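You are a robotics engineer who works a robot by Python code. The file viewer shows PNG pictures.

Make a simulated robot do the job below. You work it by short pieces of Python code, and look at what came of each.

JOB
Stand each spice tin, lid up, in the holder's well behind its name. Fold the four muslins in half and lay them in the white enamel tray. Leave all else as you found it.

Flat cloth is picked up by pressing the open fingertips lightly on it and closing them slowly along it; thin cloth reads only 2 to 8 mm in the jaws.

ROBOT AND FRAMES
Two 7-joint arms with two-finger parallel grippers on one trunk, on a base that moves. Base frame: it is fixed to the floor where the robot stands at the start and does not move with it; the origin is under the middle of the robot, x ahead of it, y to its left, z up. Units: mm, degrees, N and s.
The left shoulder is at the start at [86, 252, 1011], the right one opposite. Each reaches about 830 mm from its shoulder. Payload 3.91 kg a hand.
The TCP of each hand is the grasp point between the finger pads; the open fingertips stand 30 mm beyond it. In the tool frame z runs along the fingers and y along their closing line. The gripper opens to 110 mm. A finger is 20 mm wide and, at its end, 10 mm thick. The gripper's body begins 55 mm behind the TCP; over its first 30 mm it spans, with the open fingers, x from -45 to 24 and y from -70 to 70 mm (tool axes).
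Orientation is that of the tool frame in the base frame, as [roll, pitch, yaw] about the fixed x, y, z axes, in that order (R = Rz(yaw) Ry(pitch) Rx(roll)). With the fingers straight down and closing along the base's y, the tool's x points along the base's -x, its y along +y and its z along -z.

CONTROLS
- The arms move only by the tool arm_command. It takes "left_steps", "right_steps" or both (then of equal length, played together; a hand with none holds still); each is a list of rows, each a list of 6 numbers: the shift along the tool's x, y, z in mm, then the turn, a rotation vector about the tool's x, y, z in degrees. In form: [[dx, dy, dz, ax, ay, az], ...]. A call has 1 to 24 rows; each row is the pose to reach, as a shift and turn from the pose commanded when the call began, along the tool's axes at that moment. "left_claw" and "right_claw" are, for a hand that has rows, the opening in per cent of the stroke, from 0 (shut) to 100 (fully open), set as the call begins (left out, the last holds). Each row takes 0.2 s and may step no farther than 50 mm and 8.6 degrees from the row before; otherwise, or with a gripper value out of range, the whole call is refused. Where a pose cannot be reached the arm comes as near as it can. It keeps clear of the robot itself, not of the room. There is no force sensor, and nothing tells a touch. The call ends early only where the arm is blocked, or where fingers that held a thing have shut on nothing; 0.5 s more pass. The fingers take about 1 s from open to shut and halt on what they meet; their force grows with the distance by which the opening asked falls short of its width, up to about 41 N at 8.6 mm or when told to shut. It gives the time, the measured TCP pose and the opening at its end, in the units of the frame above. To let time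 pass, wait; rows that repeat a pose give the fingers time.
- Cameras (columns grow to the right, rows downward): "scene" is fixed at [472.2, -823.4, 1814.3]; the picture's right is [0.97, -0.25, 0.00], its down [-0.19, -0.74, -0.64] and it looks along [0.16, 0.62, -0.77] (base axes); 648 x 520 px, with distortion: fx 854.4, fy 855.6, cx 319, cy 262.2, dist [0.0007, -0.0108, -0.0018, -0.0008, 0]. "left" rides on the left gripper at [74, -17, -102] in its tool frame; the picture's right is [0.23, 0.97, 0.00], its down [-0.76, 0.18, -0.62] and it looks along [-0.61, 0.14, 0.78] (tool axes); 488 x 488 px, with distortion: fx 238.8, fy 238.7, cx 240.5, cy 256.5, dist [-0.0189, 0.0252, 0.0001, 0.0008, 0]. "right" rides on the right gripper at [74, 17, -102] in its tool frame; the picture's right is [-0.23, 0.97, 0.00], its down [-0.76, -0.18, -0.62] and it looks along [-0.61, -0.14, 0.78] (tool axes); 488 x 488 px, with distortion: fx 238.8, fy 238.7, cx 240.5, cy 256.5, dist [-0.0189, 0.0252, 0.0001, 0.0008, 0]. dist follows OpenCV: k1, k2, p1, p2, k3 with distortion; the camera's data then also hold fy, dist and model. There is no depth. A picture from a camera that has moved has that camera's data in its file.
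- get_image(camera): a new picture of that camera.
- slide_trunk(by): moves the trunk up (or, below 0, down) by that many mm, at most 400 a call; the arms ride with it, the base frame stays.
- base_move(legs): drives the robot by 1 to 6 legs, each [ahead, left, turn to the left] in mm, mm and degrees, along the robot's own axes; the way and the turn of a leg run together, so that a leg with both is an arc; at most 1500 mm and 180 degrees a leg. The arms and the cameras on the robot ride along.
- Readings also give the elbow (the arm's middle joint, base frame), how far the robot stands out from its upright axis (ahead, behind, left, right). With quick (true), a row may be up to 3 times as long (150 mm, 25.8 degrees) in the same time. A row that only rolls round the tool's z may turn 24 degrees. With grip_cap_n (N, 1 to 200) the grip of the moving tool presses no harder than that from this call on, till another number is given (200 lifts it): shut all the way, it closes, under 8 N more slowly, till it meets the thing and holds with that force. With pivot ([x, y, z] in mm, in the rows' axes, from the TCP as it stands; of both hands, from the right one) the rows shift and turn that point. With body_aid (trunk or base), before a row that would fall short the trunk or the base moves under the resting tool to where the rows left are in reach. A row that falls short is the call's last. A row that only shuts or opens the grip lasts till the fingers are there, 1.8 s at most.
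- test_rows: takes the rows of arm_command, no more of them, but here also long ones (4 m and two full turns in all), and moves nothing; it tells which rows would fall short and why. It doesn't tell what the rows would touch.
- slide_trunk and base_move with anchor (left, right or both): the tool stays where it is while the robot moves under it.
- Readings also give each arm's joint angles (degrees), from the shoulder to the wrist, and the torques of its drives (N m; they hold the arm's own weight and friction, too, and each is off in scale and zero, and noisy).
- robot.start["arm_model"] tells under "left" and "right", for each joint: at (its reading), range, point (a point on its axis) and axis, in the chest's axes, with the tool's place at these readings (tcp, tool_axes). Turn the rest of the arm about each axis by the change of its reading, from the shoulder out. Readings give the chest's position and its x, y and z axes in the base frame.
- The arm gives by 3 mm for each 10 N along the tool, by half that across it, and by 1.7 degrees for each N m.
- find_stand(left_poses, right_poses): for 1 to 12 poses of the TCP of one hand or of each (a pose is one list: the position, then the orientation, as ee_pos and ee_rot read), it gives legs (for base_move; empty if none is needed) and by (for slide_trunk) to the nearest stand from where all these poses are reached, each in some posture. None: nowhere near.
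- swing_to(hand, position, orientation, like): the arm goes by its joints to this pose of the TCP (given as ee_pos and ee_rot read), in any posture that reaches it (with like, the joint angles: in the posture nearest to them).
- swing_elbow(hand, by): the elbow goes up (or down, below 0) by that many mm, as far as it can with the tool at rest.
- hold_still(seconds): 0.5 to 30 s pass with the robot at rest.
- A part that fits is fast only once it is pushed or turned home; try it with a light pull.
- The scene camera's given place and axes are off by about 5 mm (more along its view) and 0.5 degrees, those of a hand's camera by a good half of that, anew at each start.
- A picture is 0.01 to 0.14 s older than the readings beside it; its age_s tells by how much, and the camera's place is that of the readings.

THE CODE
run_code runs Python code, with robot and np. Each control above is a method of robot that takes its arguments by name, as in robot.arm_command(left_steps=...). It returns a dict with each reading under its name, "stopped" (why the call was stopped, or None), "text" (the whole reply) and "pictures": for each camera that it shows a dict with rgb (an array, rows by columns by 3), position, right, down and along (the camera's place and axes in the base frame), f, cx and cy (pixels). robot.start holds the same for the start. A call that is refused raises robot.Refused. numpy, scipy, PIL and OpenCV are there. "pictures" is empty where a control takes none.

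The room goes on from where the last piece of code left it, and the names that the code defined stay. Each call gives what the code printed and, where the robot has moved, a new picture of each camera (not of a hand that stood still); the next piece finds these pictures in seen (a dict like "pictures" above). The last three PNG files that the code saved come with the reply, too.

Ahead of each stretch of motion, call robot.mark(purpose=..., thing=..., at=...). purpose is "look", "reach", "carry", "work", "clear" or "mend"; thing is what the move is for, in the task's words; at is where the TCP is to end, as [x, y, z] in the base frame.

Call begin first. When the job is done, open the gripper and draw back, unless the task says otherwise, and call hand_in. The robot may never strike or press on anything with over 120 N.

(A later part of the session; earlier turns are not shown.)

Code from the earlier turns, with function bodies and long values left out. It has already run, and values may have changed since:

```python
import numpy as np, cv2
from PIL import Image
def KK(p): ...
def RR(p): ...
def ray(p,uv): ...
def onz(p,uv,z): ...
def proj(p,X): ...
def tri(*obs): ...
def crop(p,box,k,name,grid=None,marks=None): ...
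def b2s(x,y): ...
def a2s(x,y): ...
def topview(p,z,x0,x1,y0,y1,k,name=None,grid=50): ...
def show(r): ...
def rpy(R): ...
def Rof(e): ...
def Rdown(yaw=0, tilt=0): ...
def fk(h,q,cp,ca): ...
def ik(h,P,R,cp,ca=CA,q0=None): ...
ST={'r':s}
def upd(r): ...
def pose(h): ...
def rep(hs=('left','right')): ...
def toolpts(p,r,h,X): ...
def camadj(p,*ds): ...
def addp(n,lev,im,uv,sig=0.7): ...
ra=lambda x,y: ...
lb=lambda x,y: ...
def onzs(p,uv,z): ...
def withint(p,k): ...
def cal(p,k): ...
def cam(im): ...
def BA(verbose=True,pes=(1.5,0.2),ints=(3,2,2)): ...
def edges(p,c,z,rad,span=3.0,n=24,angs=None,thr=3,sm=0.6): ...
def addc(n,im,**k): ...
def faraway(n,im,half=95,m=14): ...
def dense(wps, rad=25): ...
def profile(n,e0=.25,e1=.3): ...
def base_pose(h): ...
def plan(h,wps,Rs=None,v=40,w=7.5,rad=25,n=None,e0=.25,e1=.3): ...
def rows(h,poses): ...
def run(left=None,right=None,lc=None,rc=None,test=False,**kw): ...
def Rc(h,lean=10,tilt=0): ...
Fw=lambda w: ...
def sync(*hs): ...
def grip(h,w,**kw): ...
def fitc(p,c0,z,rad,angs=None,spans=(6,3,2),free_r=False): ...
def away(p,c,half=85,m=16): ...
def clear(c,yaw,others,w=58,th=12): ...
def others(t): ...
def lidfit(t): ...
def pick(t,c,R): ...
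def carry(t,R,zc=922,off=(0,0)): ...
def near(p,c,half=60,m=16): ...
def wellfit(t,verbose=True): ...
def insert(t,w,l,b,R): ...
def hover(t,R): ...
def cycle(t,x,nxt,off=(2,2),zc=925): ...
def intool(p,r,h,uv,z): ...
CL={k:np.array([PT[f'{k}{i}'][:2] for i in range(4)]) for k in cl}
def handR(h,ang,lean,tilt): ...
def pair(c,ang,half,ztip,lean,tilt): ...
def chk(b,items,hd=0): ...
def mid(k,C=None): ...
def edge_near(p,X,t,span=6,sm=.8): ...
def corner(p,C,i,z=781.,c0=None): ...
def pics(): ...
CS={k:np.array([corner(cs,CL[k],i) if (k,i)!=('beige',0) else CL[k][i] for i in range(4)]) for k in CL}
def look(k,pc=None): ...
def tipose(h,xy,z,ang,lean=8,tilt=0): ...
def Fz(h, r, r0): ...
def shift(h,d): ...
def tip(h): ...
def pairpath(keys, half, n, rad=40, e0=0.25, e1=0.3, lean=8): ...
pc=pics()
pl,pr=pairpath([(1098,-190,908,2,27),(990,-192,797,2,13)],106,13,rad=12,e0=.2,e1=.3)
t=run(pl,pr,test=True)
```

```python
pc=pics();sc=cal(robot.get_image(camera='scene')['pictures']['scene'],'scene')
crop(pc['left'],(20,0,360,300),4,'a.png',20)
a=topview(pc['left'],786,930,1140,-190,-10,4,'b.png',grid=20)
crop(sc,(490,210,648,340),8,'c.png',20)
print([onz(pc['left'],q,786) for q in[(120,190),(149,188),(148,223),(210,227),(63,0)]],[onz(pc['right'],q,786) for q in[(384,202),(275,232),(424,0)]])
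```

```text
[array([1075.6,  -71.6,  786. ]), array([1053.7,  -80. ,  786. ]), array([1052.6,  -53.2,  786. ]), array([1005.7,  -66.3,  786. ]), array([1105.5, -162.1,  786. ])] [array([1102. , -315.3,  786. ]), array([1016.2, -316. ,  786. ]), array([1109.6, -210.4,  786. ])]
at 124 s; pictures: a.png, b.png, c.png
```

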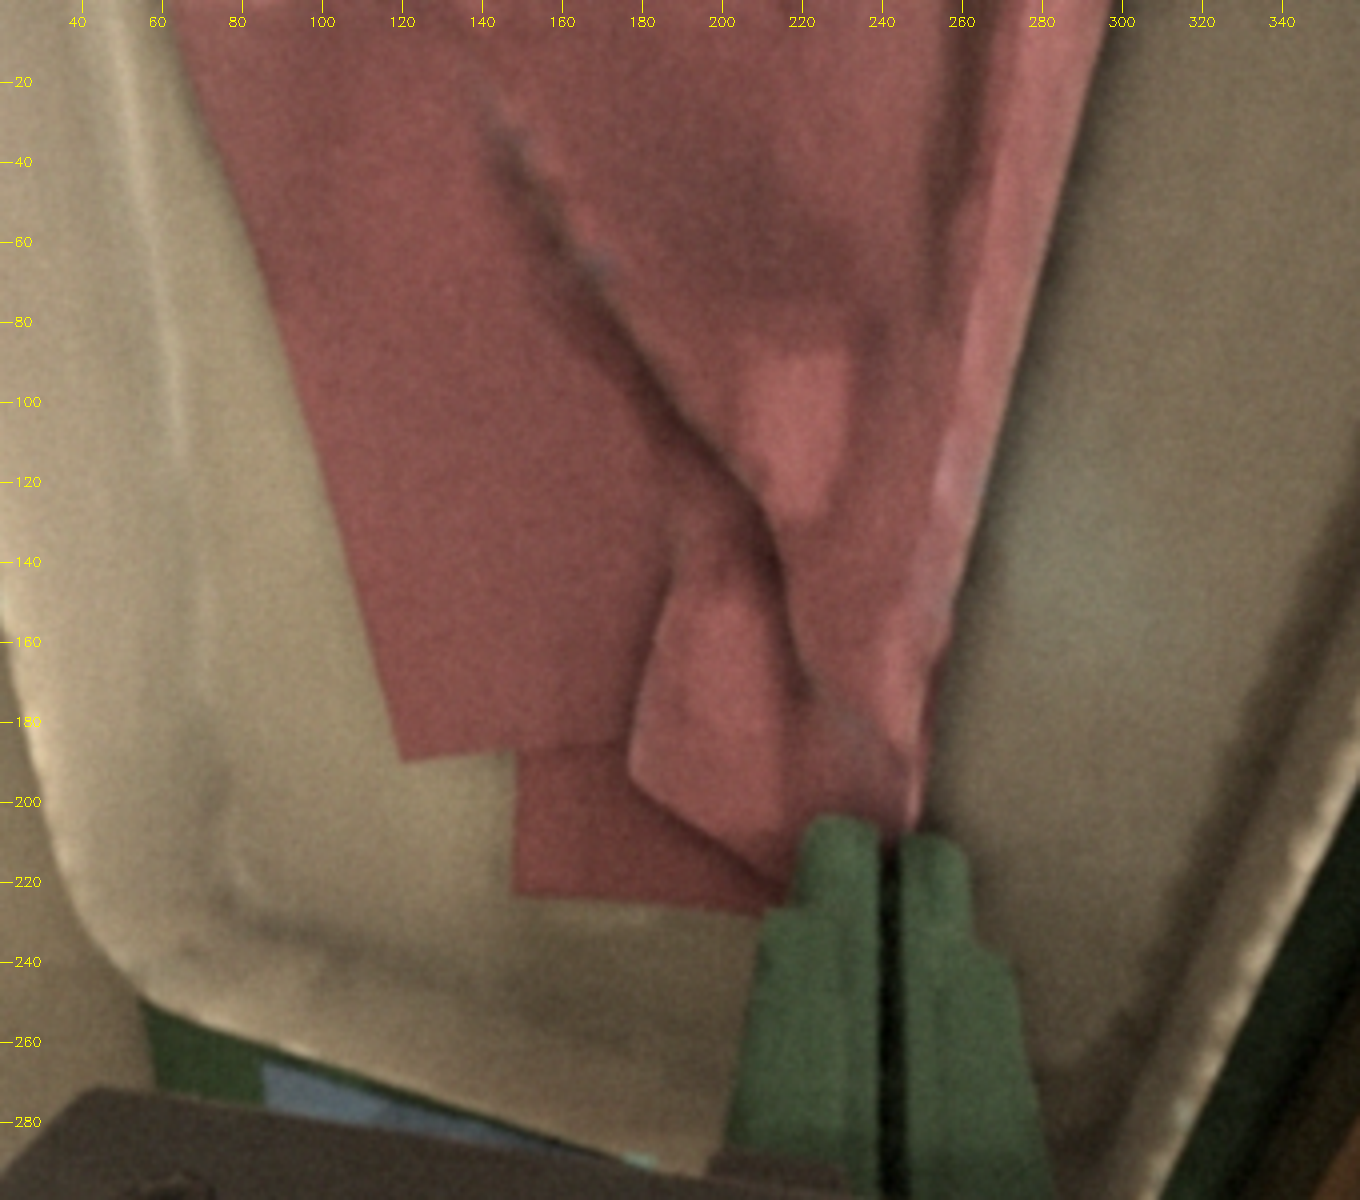

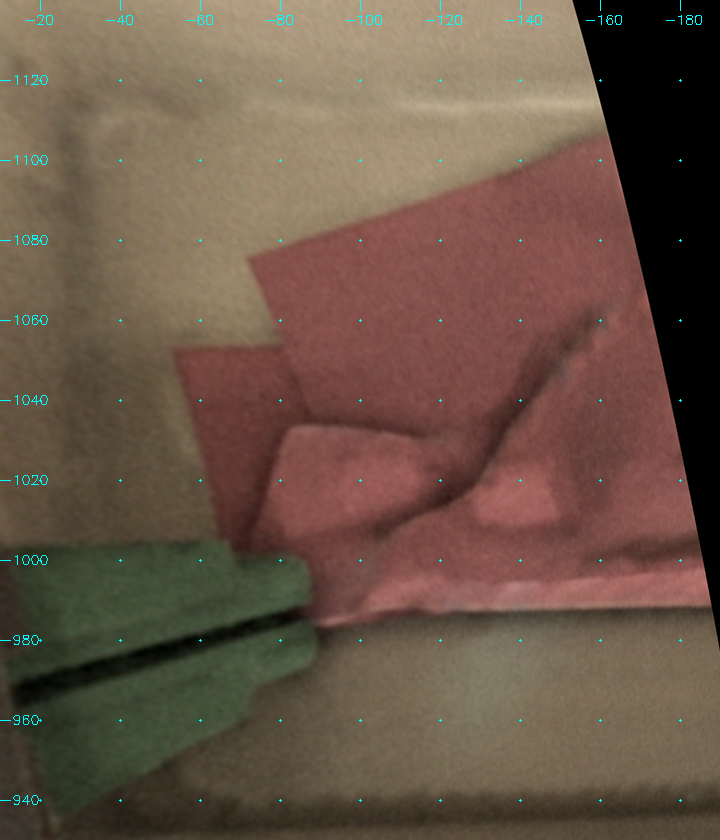

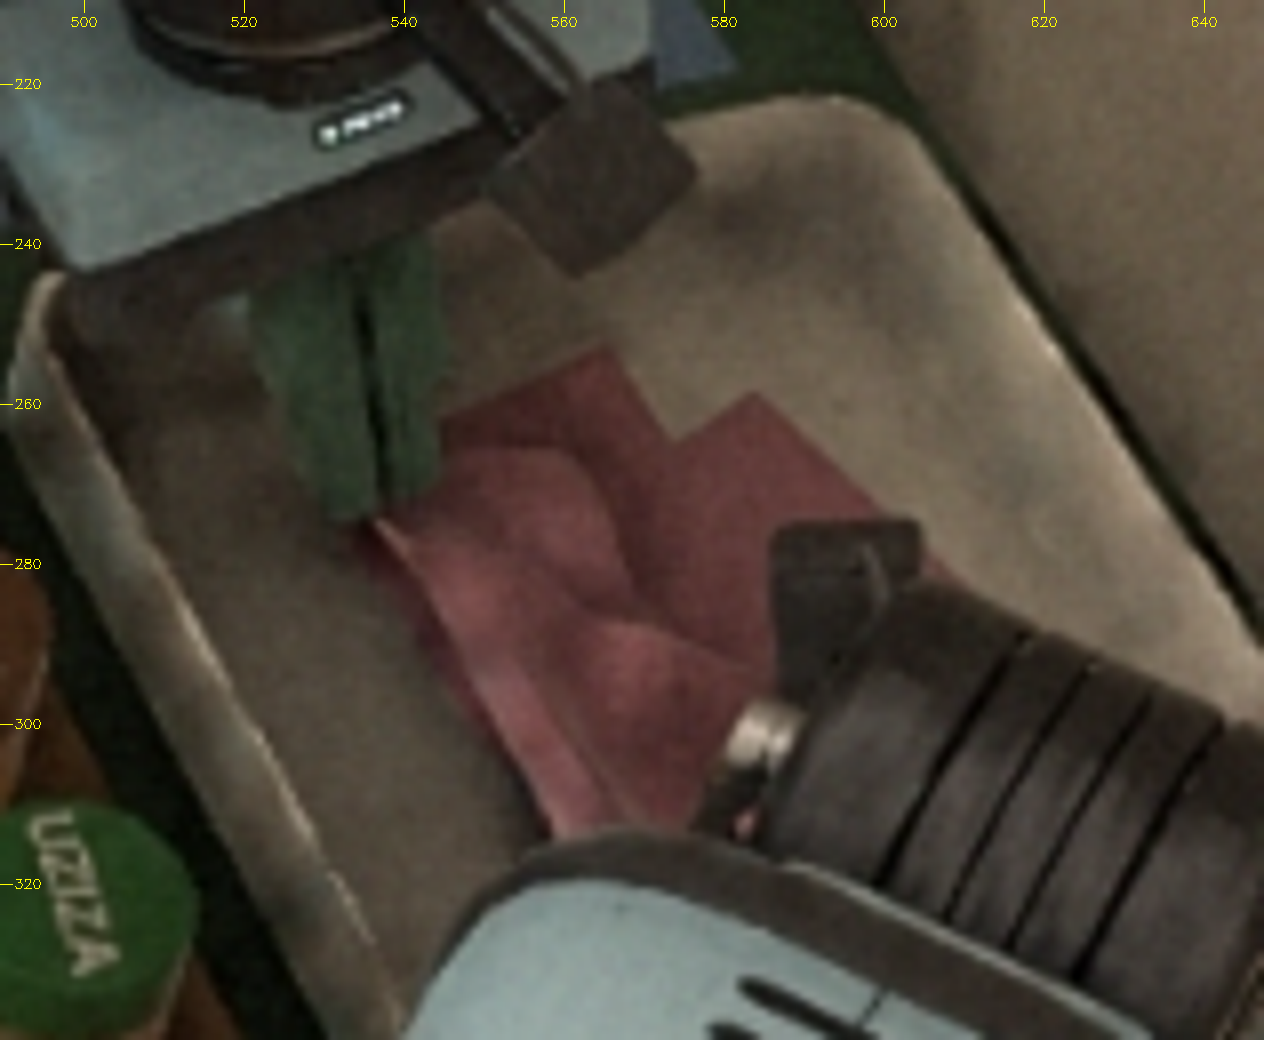

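```python
robot.mark(purpose='clear',thing='pink muslin',at=[975,-300,910])
grip('both',26,grip_cap_n=200)
pcr=pics()
pl,pr=pairpath([(975,-192,815,2,12),(975,-192,885,2,6)],106,7,rad=10,e0=.4,e1=.3)
r=run(pl,pr)
pc=pics()
def both(pc,name,z=787,k=4):
    a=topview(pc['left'],z,920,1140,-190,-10,k,'t.png',grid=20);A=np.array(Image.open('t.png'))
    b=topview(pc['right'],z,920,1140,-370,-190,k,'t.png',grid=20);B=np.array(Image.open('t.png'))
    import os;os.remove('t.png');Image.fromarray(np.hstack([A,B])).save(name)
both(pcr,'a.png');both(pc,'b.png')
```

```text
grip 25.8 26.2 t 124.7
max step 19.4 half0 106.0
left n 7 at [967.9, -82.0, 914.7] err [-0.2  0.   0.2] [ 0.2 -0.1 -0. ] w 25.8 t 126.6
right n 7 at [975.6, -302.0, 914.5] err [-0.1  0.2 -0. ] [ 0.2 -0.2 -0.1] w 26.2 t 126.6
at 127 s; pictures: scene, right, left, a.png, b.png
```

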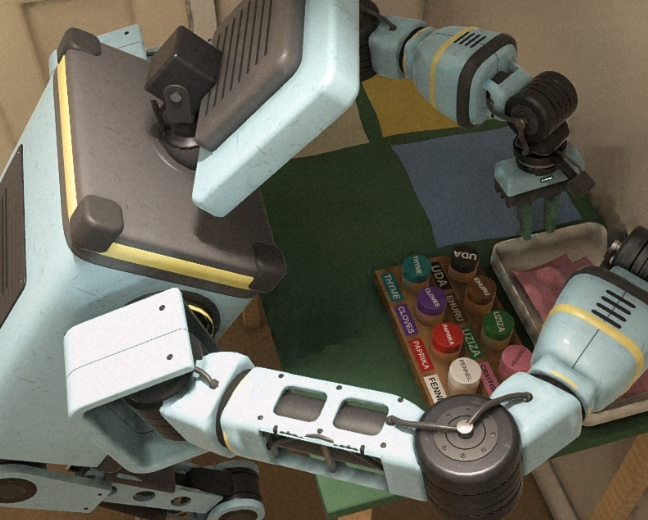

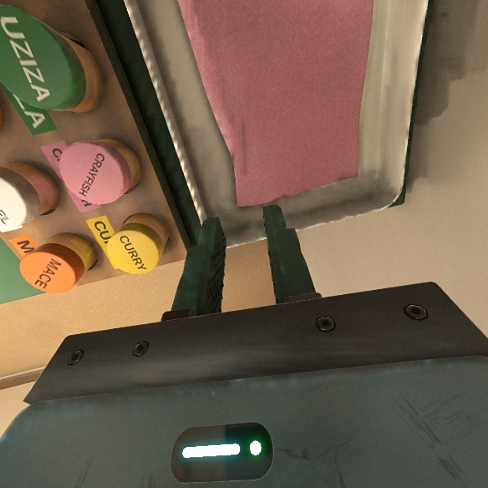

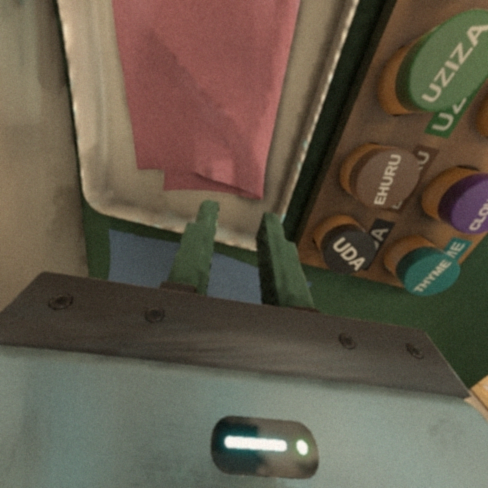

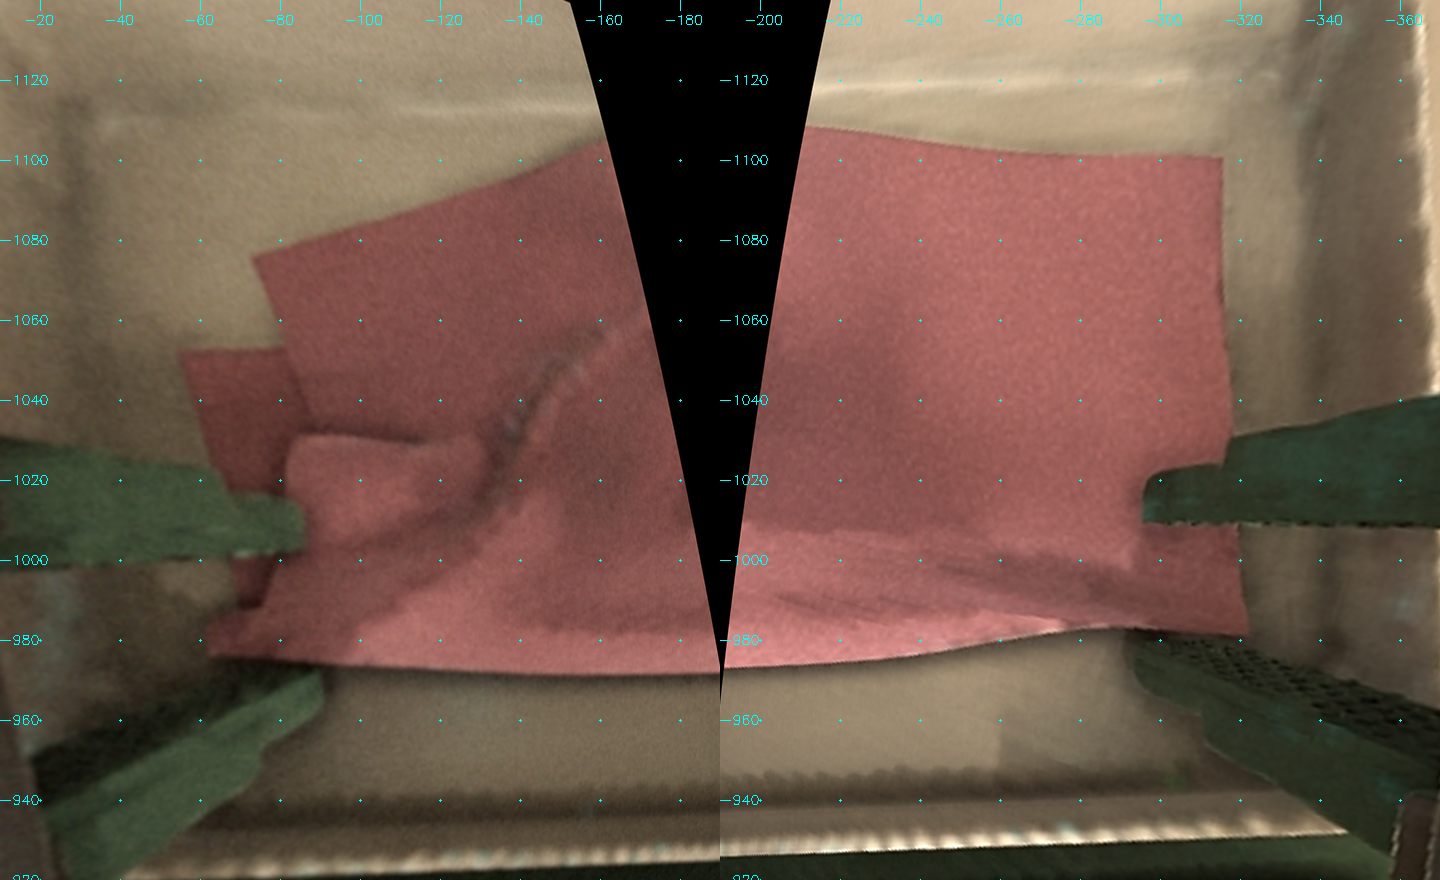

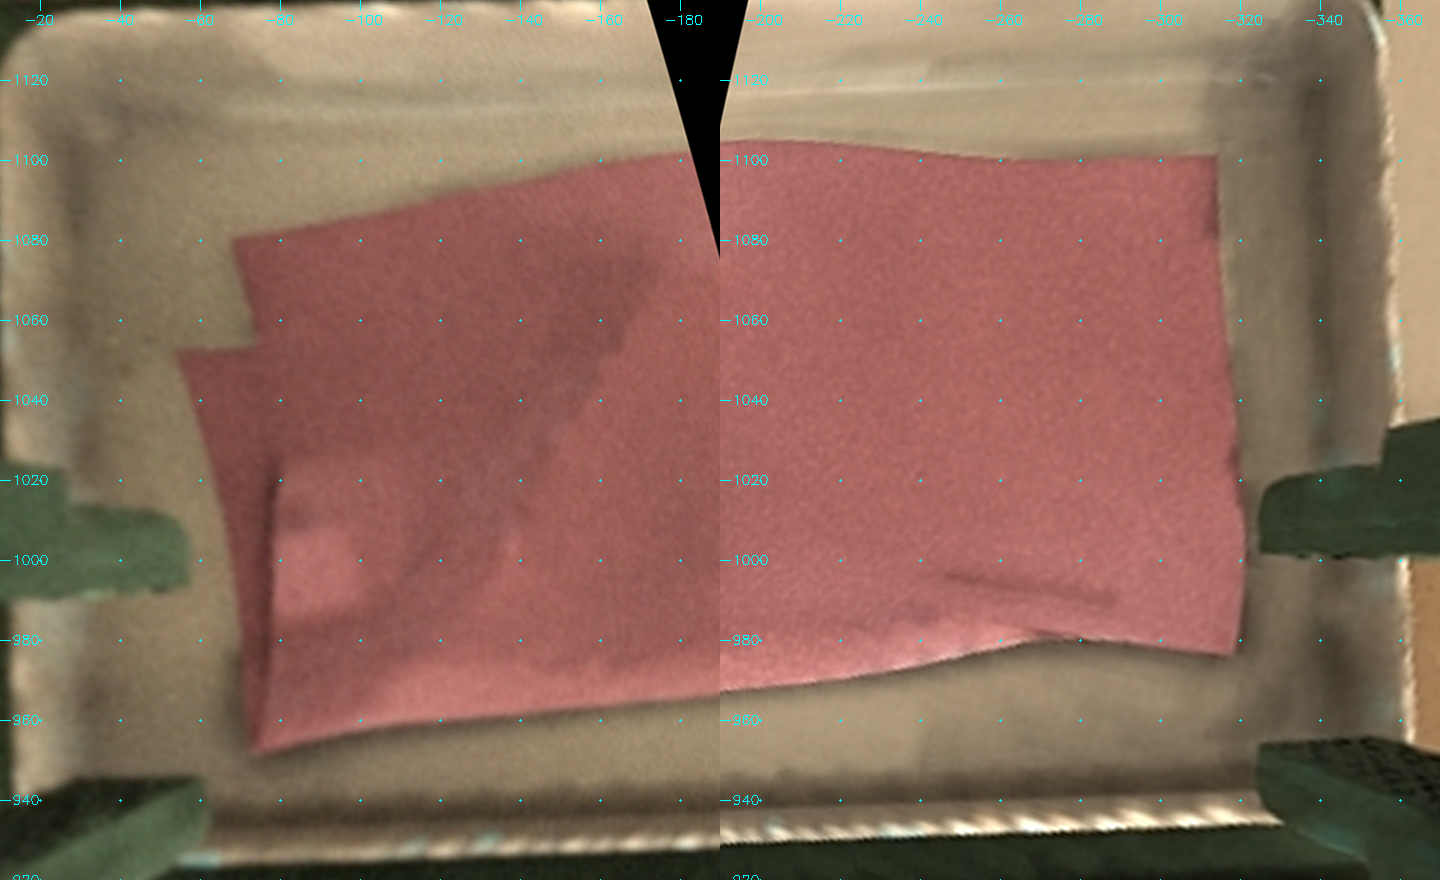

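```python
sync('left')
pA,RA=tipose('left',(1078,-91),786.5,2,8,22)
pl=plan('left',[pA+[0,0,35],pA],[RA,RA],v=30,rad=20,e1=.45)
t=run(pl,None,test=True);print(t,len(pl))
if 'every row' in t:
    robot.mark(purpose='work',thing='pink muslin',at=pA.tolist())
    r0=ST['r'];r=run(pl,None,lc=0)
    pc['left']=cal(robot.get_image(camera='left')['pictures']['left'],'left');crop(pc['left'],(100,60,400,320),4,'a.png',20)
```

```text
every row is in reach 8
left n 8 at [1066.5, -87.6, 814.2] err [-0.2 -0.4  0.2] [ 0.1  0.1 -0.1] w 0.0 t 128.6
at 129 s; pictures: scene, left, a.png
```

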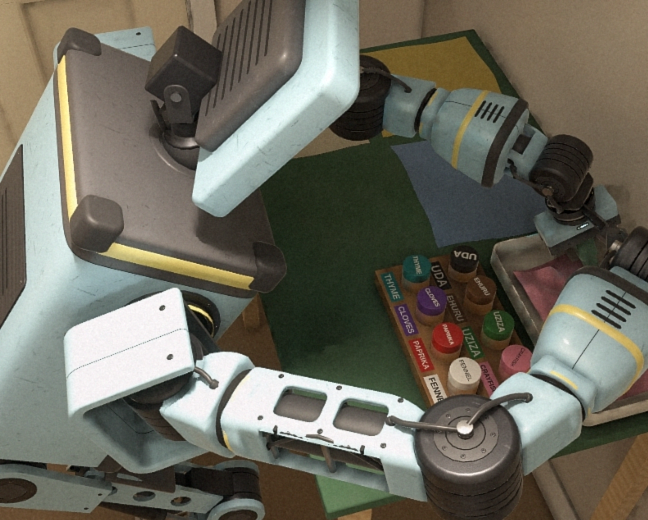

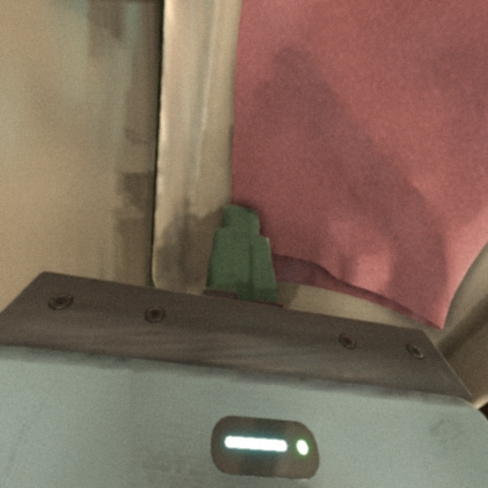

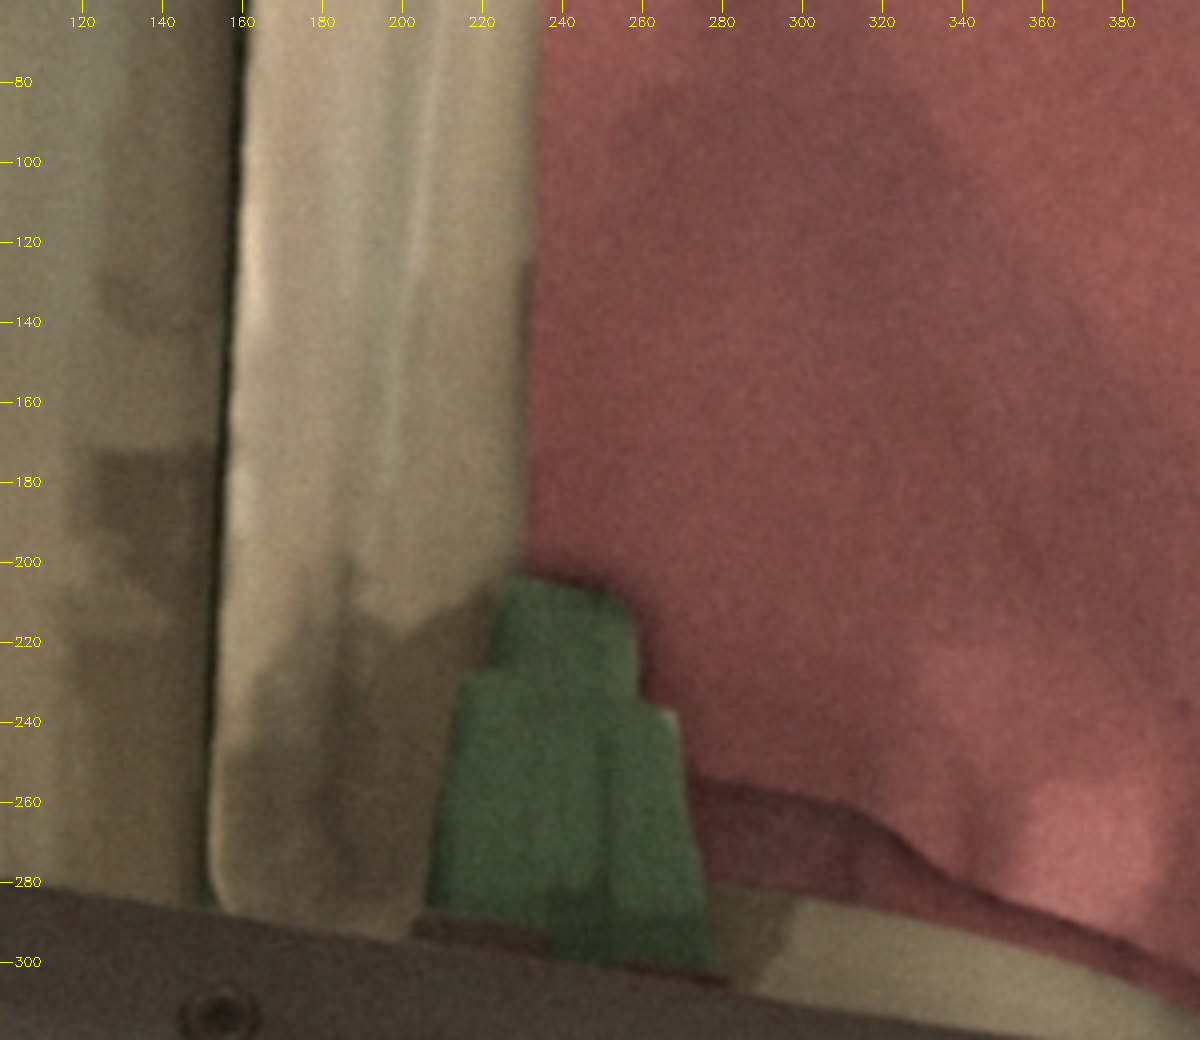

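```python
rA=ST['r'];r=run(shift('left',[0,0,-3]),None);e=r['left_ee_pos'][2]-base_pose('left')[0][2];print(Fz('left',r,rA))
if e>0.9:
    dz=e-2.0
    p,R=base_pose('left')
    r=run([(p+np.array([-17*u,8*u,dz]),R) for u in(.15,.45,.8,1)],None)
pc['left']=cal(robot.get_image(camera='left')['pictures']['left'],'left');_=topview(pc['left'],787,920,1140,-190,-10,4,'a.png',grid=20)
```

```text
left n 1 at [1066.5, -87.7, 814.0] err [-0.2 -0.5  3. ] [ 0.1 -0.  -0.1] w 0.0 t 128.9
[-1.5  1.2  7.3]
left n 4 at [1050.1, -79.6, 813.8] err [ 0.4 -0.4  1.8] [ 0.1 -0.  -0.1] w 0.0 t 130.2
at 130 s; pictures: scene, left, a.png
```

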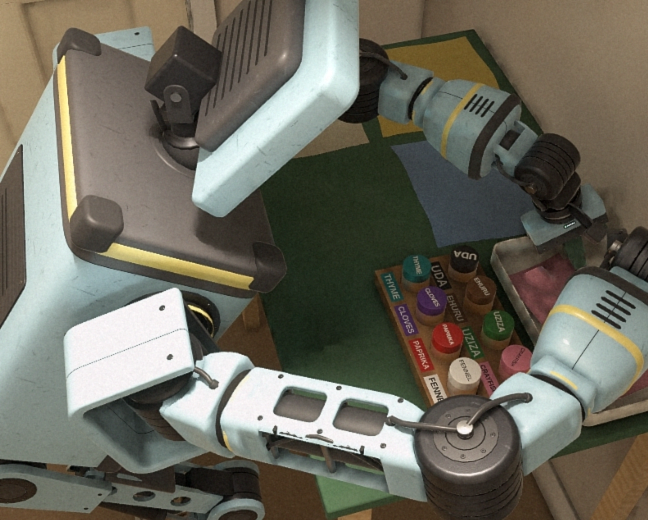

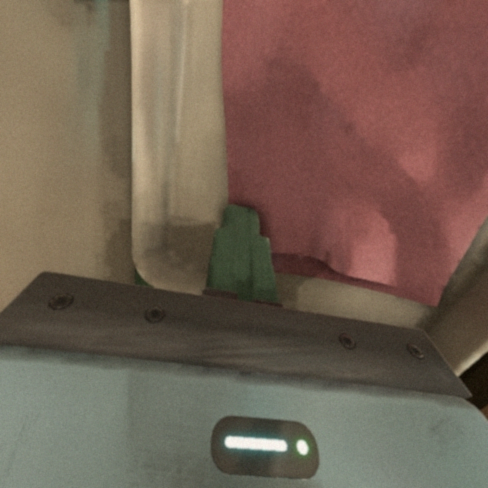

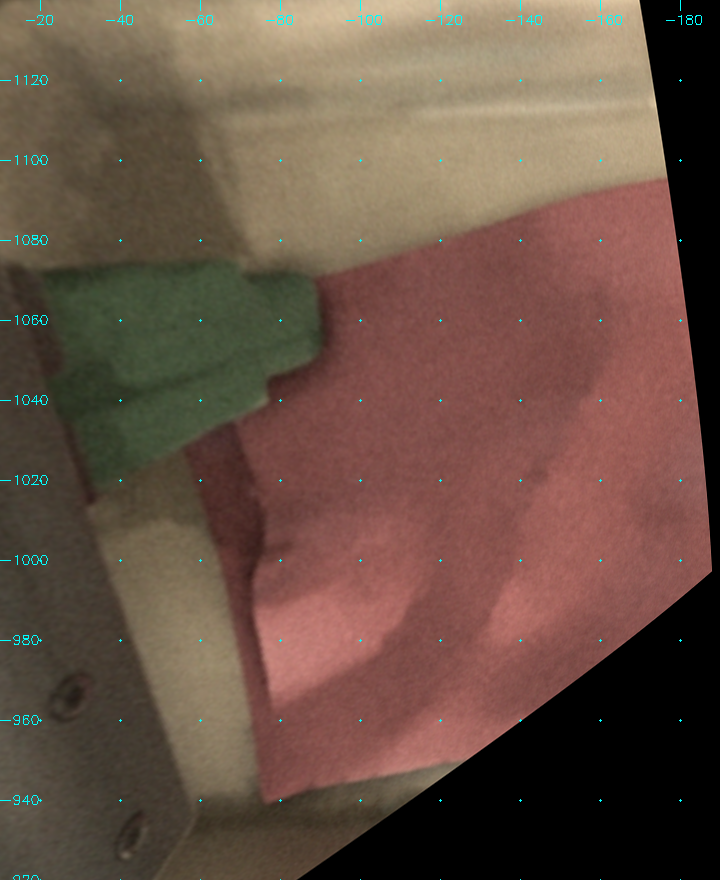

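```python
CS['blue'][2]=CL['blue'][2]-[1.2,1.0];CS['yellow'][0]=CL['yellow'][0]-[1.2,1.3]
c,ang=mid('blue',CS['blue']);pp=pair(c,ang,106,825,8,0)
pL,RL=base_pose('left');pR,RR_=base_pose('right')
pl=plan('left',[pL+[-5,0,75],pp['left'][0]+[0,-40,40],pp['left'][0]],[RL,pp['left'][1],pp['left'][1]],v=44,rad=[35,30],n=14,e0=.15)
pr=plan('right',[pp['right'][0]+[0,-50,45],pp['right'][0]],[pp['right'][1]]*2,v=44,rad=30,n=12)
pr=[base_pose('right')]*2+pr
print([round(a[0][1]-b[0][1]) for a,b in zip(pl,pr)])
t=run(pl,pr,test=True);print(t)
if 'every row' in t:
    robot.mark(purpose='reach',thing='blue muslin',at=pp['right'][0].tolist())
    r=run(pl[:1],None)   # off the cloth before the fingers open
    r=run(pl[1:],pr[1:],lc=52,rc=52) if False else None
```

```text
[223, 223, 230, 242, 243, 241, 239, 236, 234, 232, 228, 224, 221, 220]
every row is in reach
left n 1 at [1049.1, -79.3, 824.9] err [ 0.2 -0.1 -0.2] [ 0.1  0.2 -0. ] w 0.0 t 130.9
at 131 s; pictures: scene, left
```

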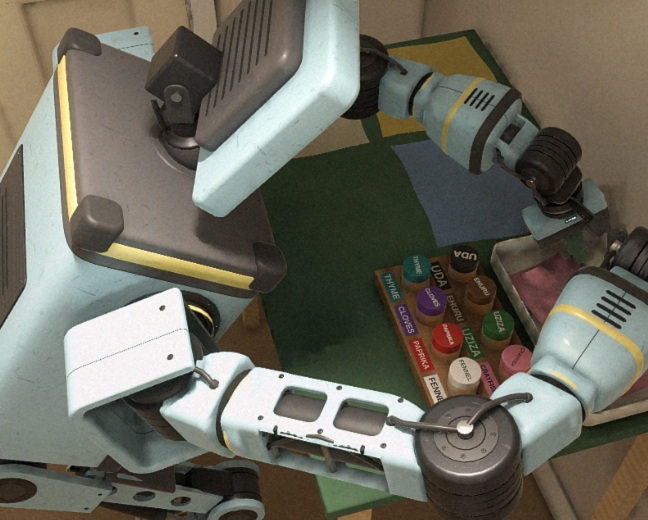

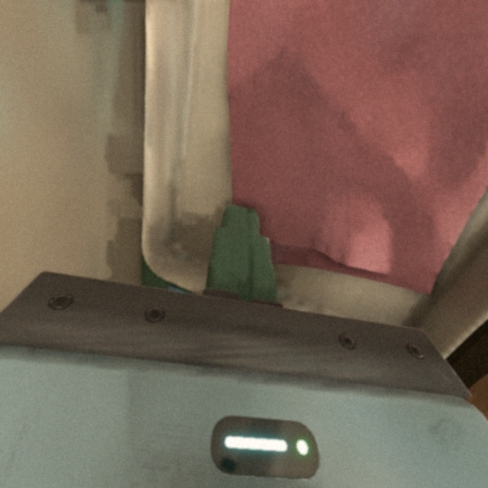

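```python
r=run(pl[1:],pr[1:],lc=52,rc=52)
pc=pics();o=look('blue',pc)
sc=cal(robot.get_image(camera='scene')['pictures']['scene'],'scene');_=topview(sc,787,900,1150,-380,0,3,'a.png',grid=20)
```

```text
left n 13 at [982.3, 239.6, 853.5] err [-0.3  0.3 -1.2] [-0.1 -0.1  0.1] w 51.7 t 134.0
right n 13 at [985.7, 19.3, 854.7] err [-0.1  0.3 -0. ] [ 0.1 -0.1  0. ] w 52.1 t 134.0
left [-1.3  4.2] [0.6 3.5] len 253.9 252.1 z cloth 782.3 mid [982.  260.8]
right [-0.6  1.3] [3.3 2.4] len 254.9 251.1 z cloth 783.8 mid [987.4   9.3]
at 134 s; pictures: scene, right, left, left.png, right.png, a.png
```

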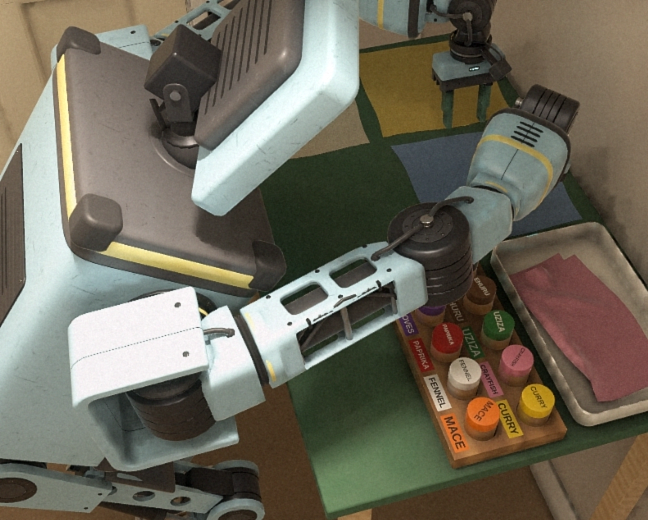

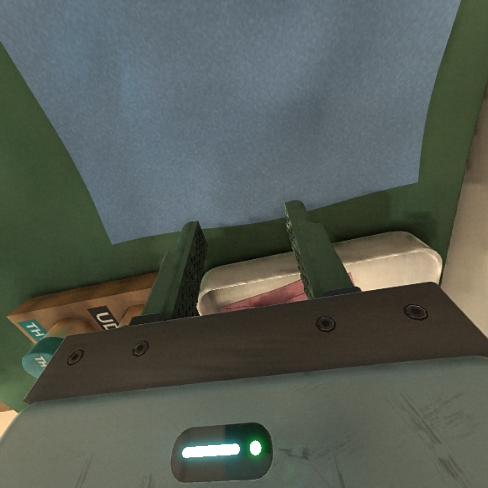

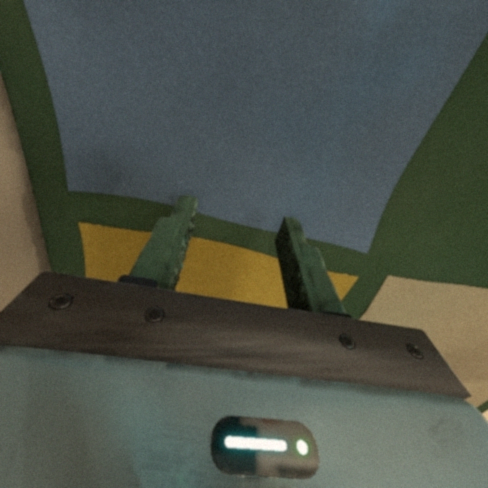

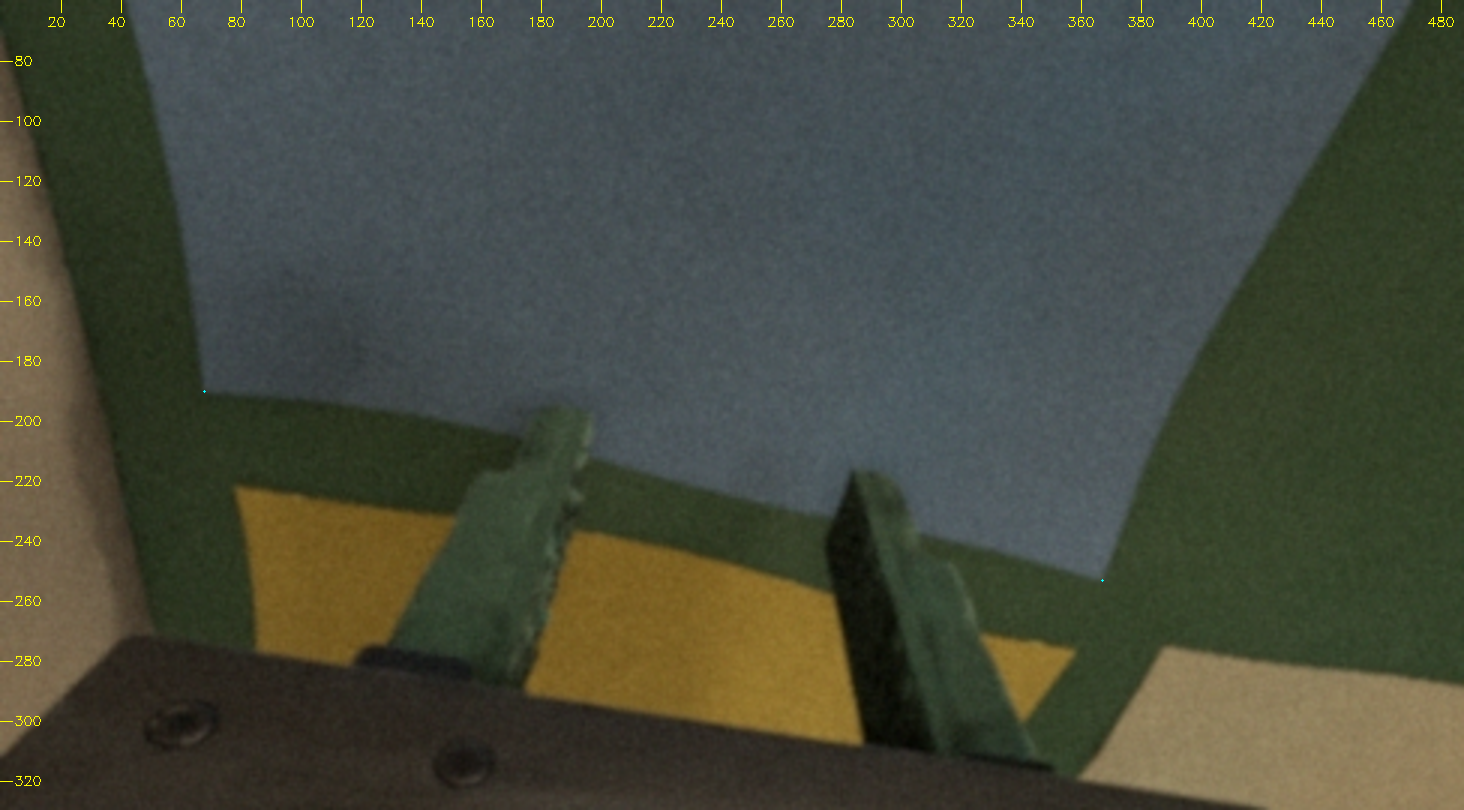

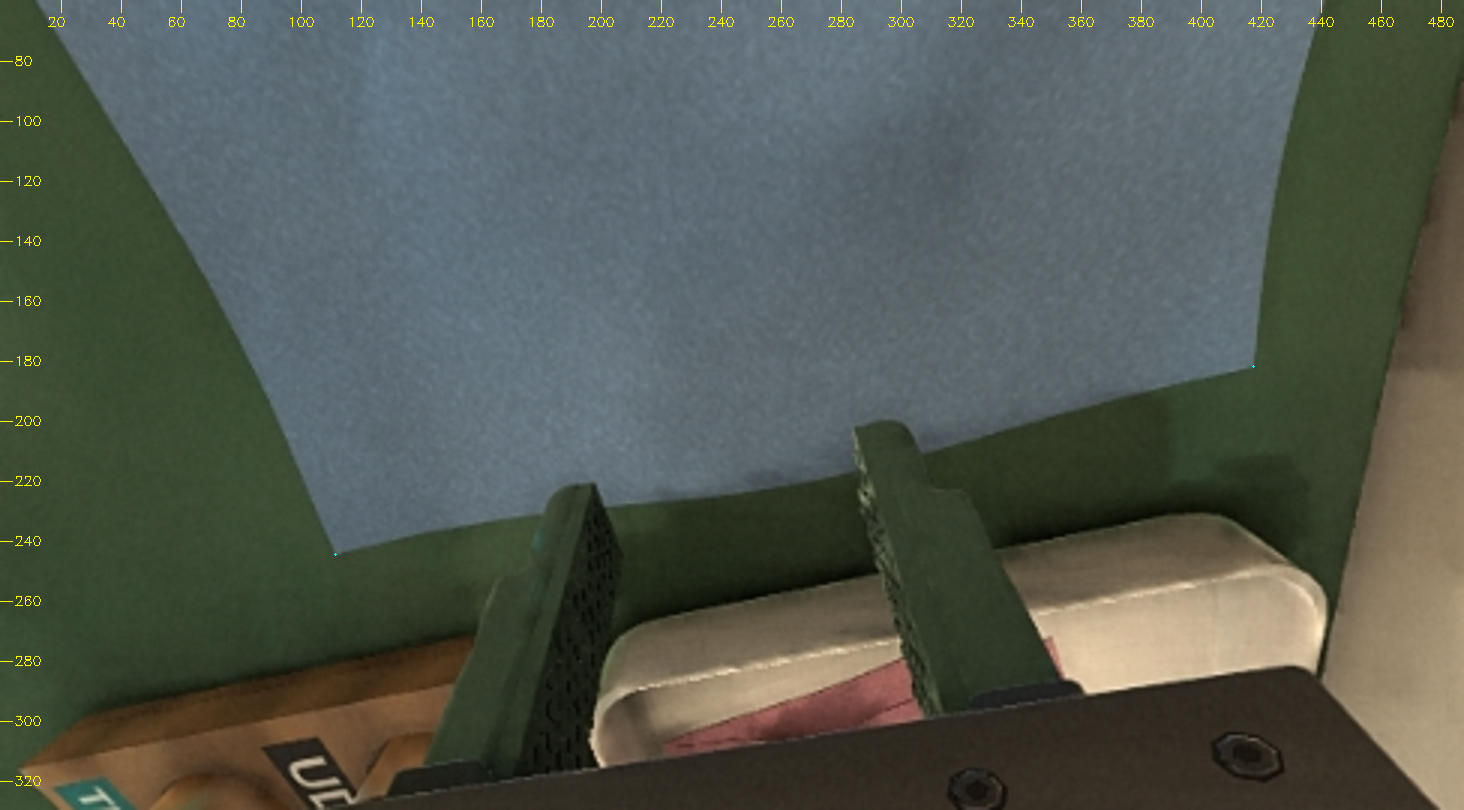

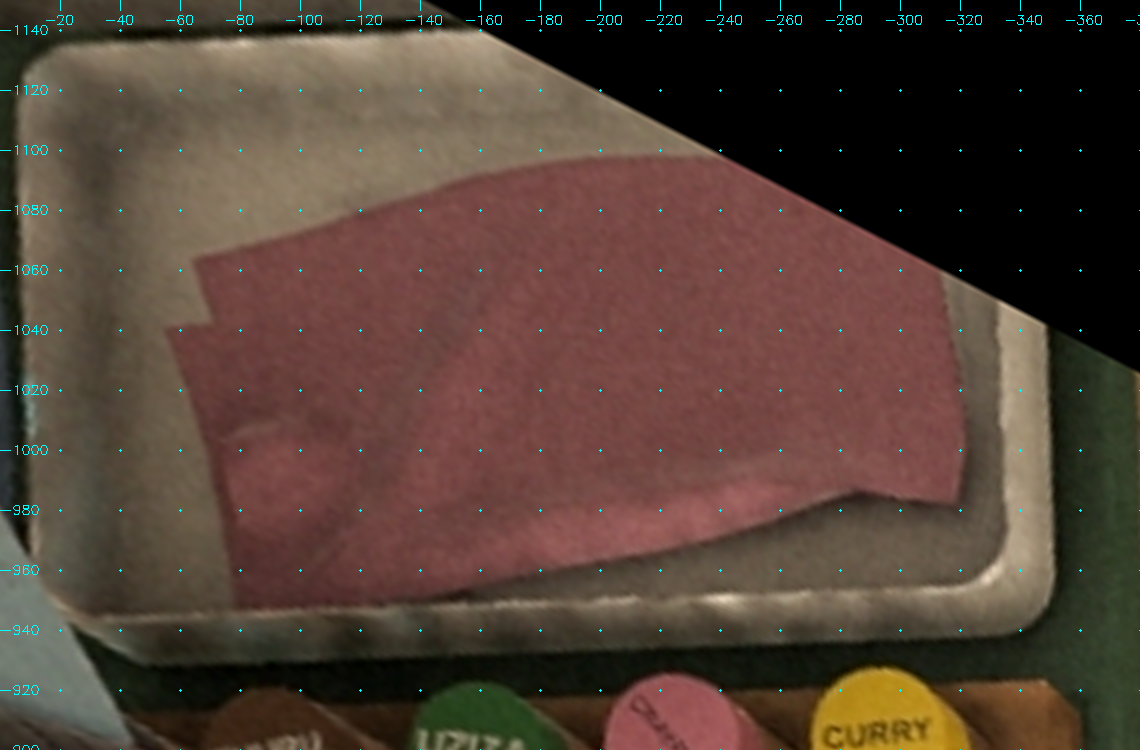

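```python
def press(o,zl,zr,ang,dl=-27,dr=17):
    sync('left','right');r0=ST['r']
    a=plan('left',[tipose('left',o['left'][0]+[0.4,dl],zl,ang)[0]],handR('left',ang,8,0),n=5,e0=.2,e1=.7)
    b=plan('right',[tipose('right',o['right'][0]+[-0.2,dr],zr,ang)[0]],handR('right',ang,8,0),n=5,e0=.2,e1=.7)
    t=run(a,b,test=True);assert 'every row' in t,t
    r=run(a,b);print(Fz('left',r,r0),Fz('right',r,r0))
    return [r[h+'_ee_pos'][2]-base_pose(h)[0][2] for h in('left','right')]
def pinch(k,e,want=4.3):
    robot.mark(purpose='work',thing=k+' muslin',at=base_pose('right')[0].tolist())
    r=run(shift('left',[0,0,e[0]-want])*8,shift('right',[0,0,e[1]-want])*8,lc=0,rc=0,grip_cap_n=25)
    pc=pics()
    for h,nm in(('left','a.png'),('right','b.png')):
        T=tip(h);_=topview(pc[h],782.5,T[0]-150,T[0]+150,T[1]-(110 if h=='left' else 50),T[1]+(50 if h=='left' else 110),3,nm,grid=20);print(h,T)
    A=np.hstack([np.array(Image.open(n)) for n in('a.png','b.png')]);import os;os.remove('b.png');Image.fromarray(A).save('a.png')
    return pc
e=press(o,776.3,778,1.1);print(e)
if min(e)>2.5 and max(e)<6.5: pc=pinch('blue',e)
```

```text
left n 5 at [982.3, 237.7, 809.8] err [-0.  -0.2  3.8] [-0.   0.3 -0. ] w 51.6 t 135.3
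right n 5 at [987.2, 21.4, 812.0] err [-0.1 -0.7  4.3] [ 0.2 -0.1 -0.3] w 52.0 t 135.3
[ 1.6 -0.6  8.4] [ 0.6 -0.3 10.7]
[np.float64(3.7919579377528407), np.float64(4.291957937752841)]
left n 8 at [982.2, 237.2, 809.8] err [-0.1 -0.7  4.3] [ 0.  -0.1  0.2] w 2.0 t 138.8
right n 8 at [986.9, 21.7, 812.0] err [-0.4 -0.4  4.3] [-0.2 -0.2 -0.2] w 2.2 t 138.8
left [982.3 233.  780.1]
right [986.9  25.8 782.3]
at 139 s; pictures: scene, right, left, a.png
```

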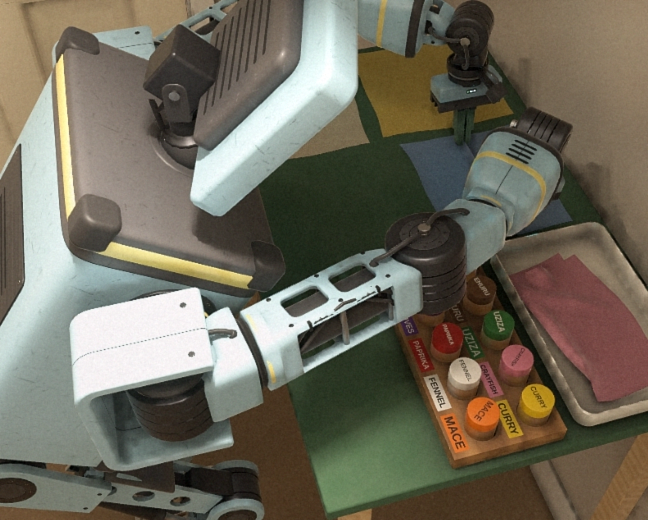

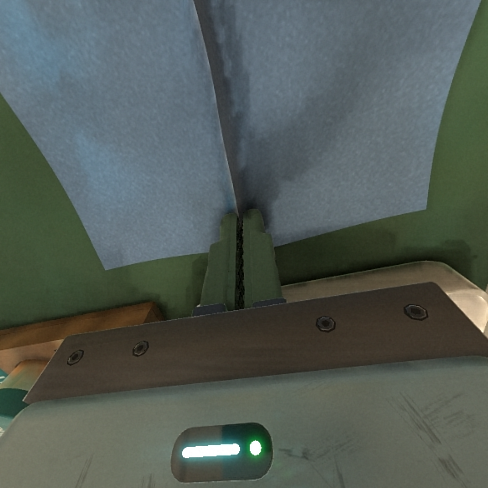

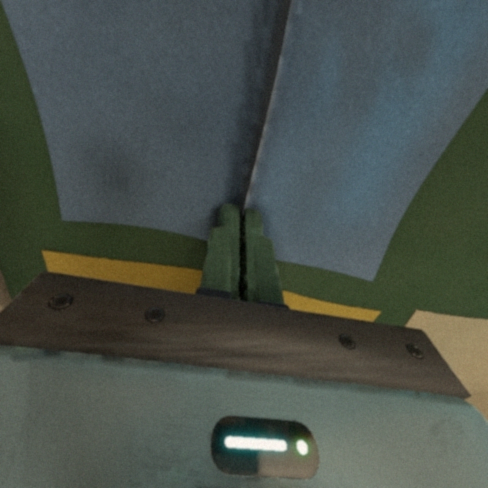

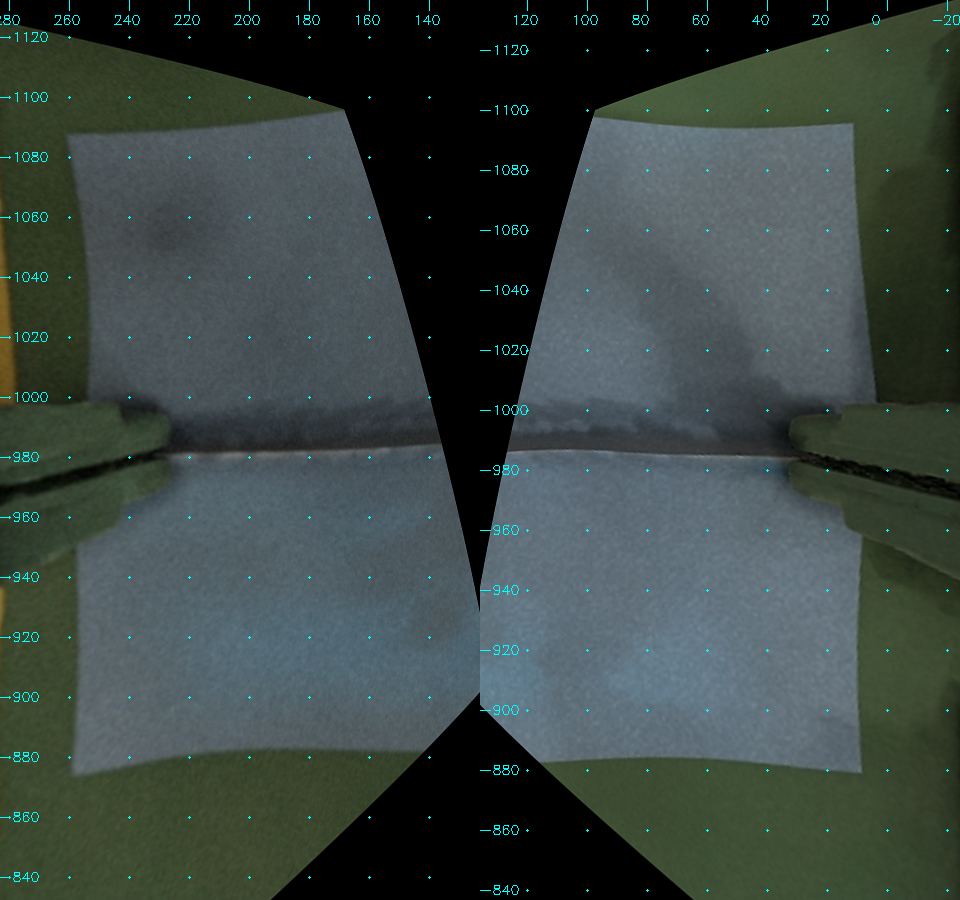

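```python
pl,pr=pairpath([(985,129,905,1.2,6),(1000,110,958,1.4,14),(1090,-188,960,2,27),(1098,-188,928,2,27)],102.5,23,rad=[35,45,25],e0=.25,e1=.25)
t=run(pl,pr,test=True);print(t)
if 'every row' in t:
    robot.mark(purpose='carry',thing='blue muslin',at=[987,-295,833])
    r=run(pl,pr)
```

```text
max step 28.3 half0 103.8
every row is in reach
left n 23 at [1080.7, -82.4, 954.8] err [-0.1 -0.5  0.3] [0.1 0.2 0. ] w 2.0 t 143.9
right n 23 at [1088.4, -295.5, 955.2] err [ 0.2 -0.4  0.7] [ 0.1  0.  -0.1] w 2.2 t 143.9
at 144 s; pictures: scene, right, left
```

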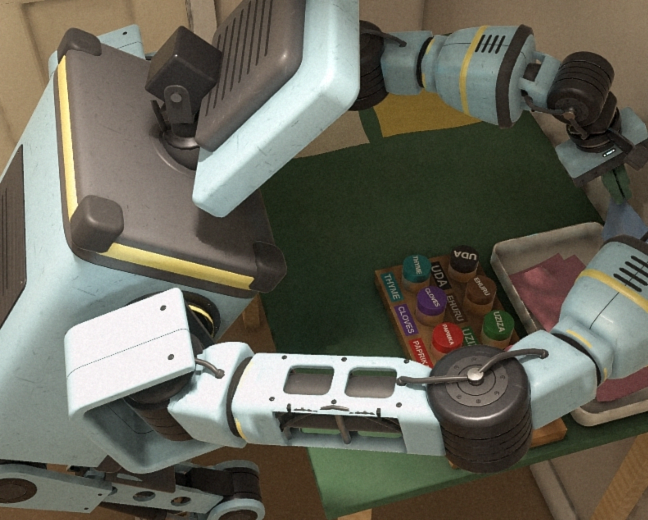

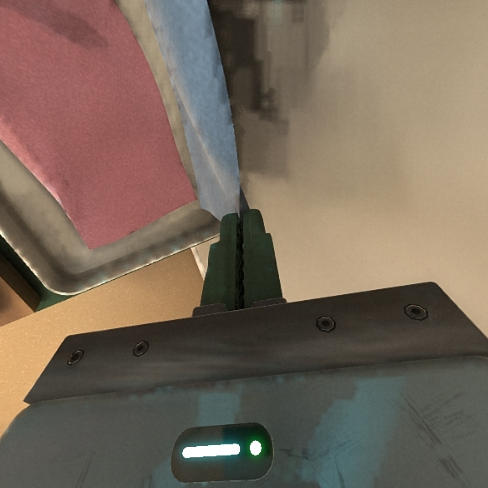

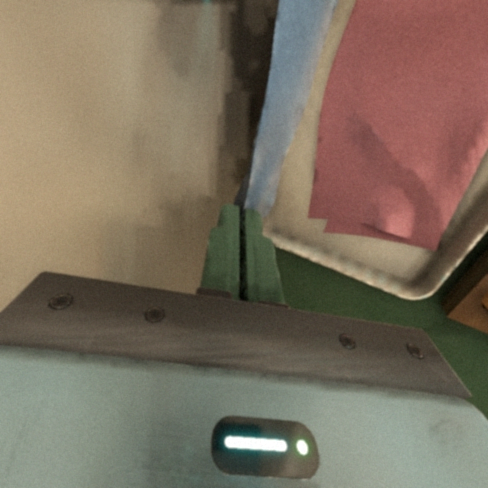

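```python
pl,pr=pairpath([(1097,-188,910,2,27),(988,-191,803,2,13)],102.5,13,rad=12,e0=.2,e1=.3)
r=run(pl,pr);pc=pics();both(pc,'a.png',z=791)
```

```text
max step 15.9 half0 102.5
left n 13 at [977.4, -84.6, 832.6] err [-0.2  0.   0.7] [-0.2  0.2  0.2] w 2.0 t 147.4
right n 13 at [984.6, -298.5, 832.1] err [-0.4 -0.7  0.2] [ 0.1 -0.1 -0.1] w 2.0 t 147.4
at 147 s; pictures: scene, right, left, a.png
```

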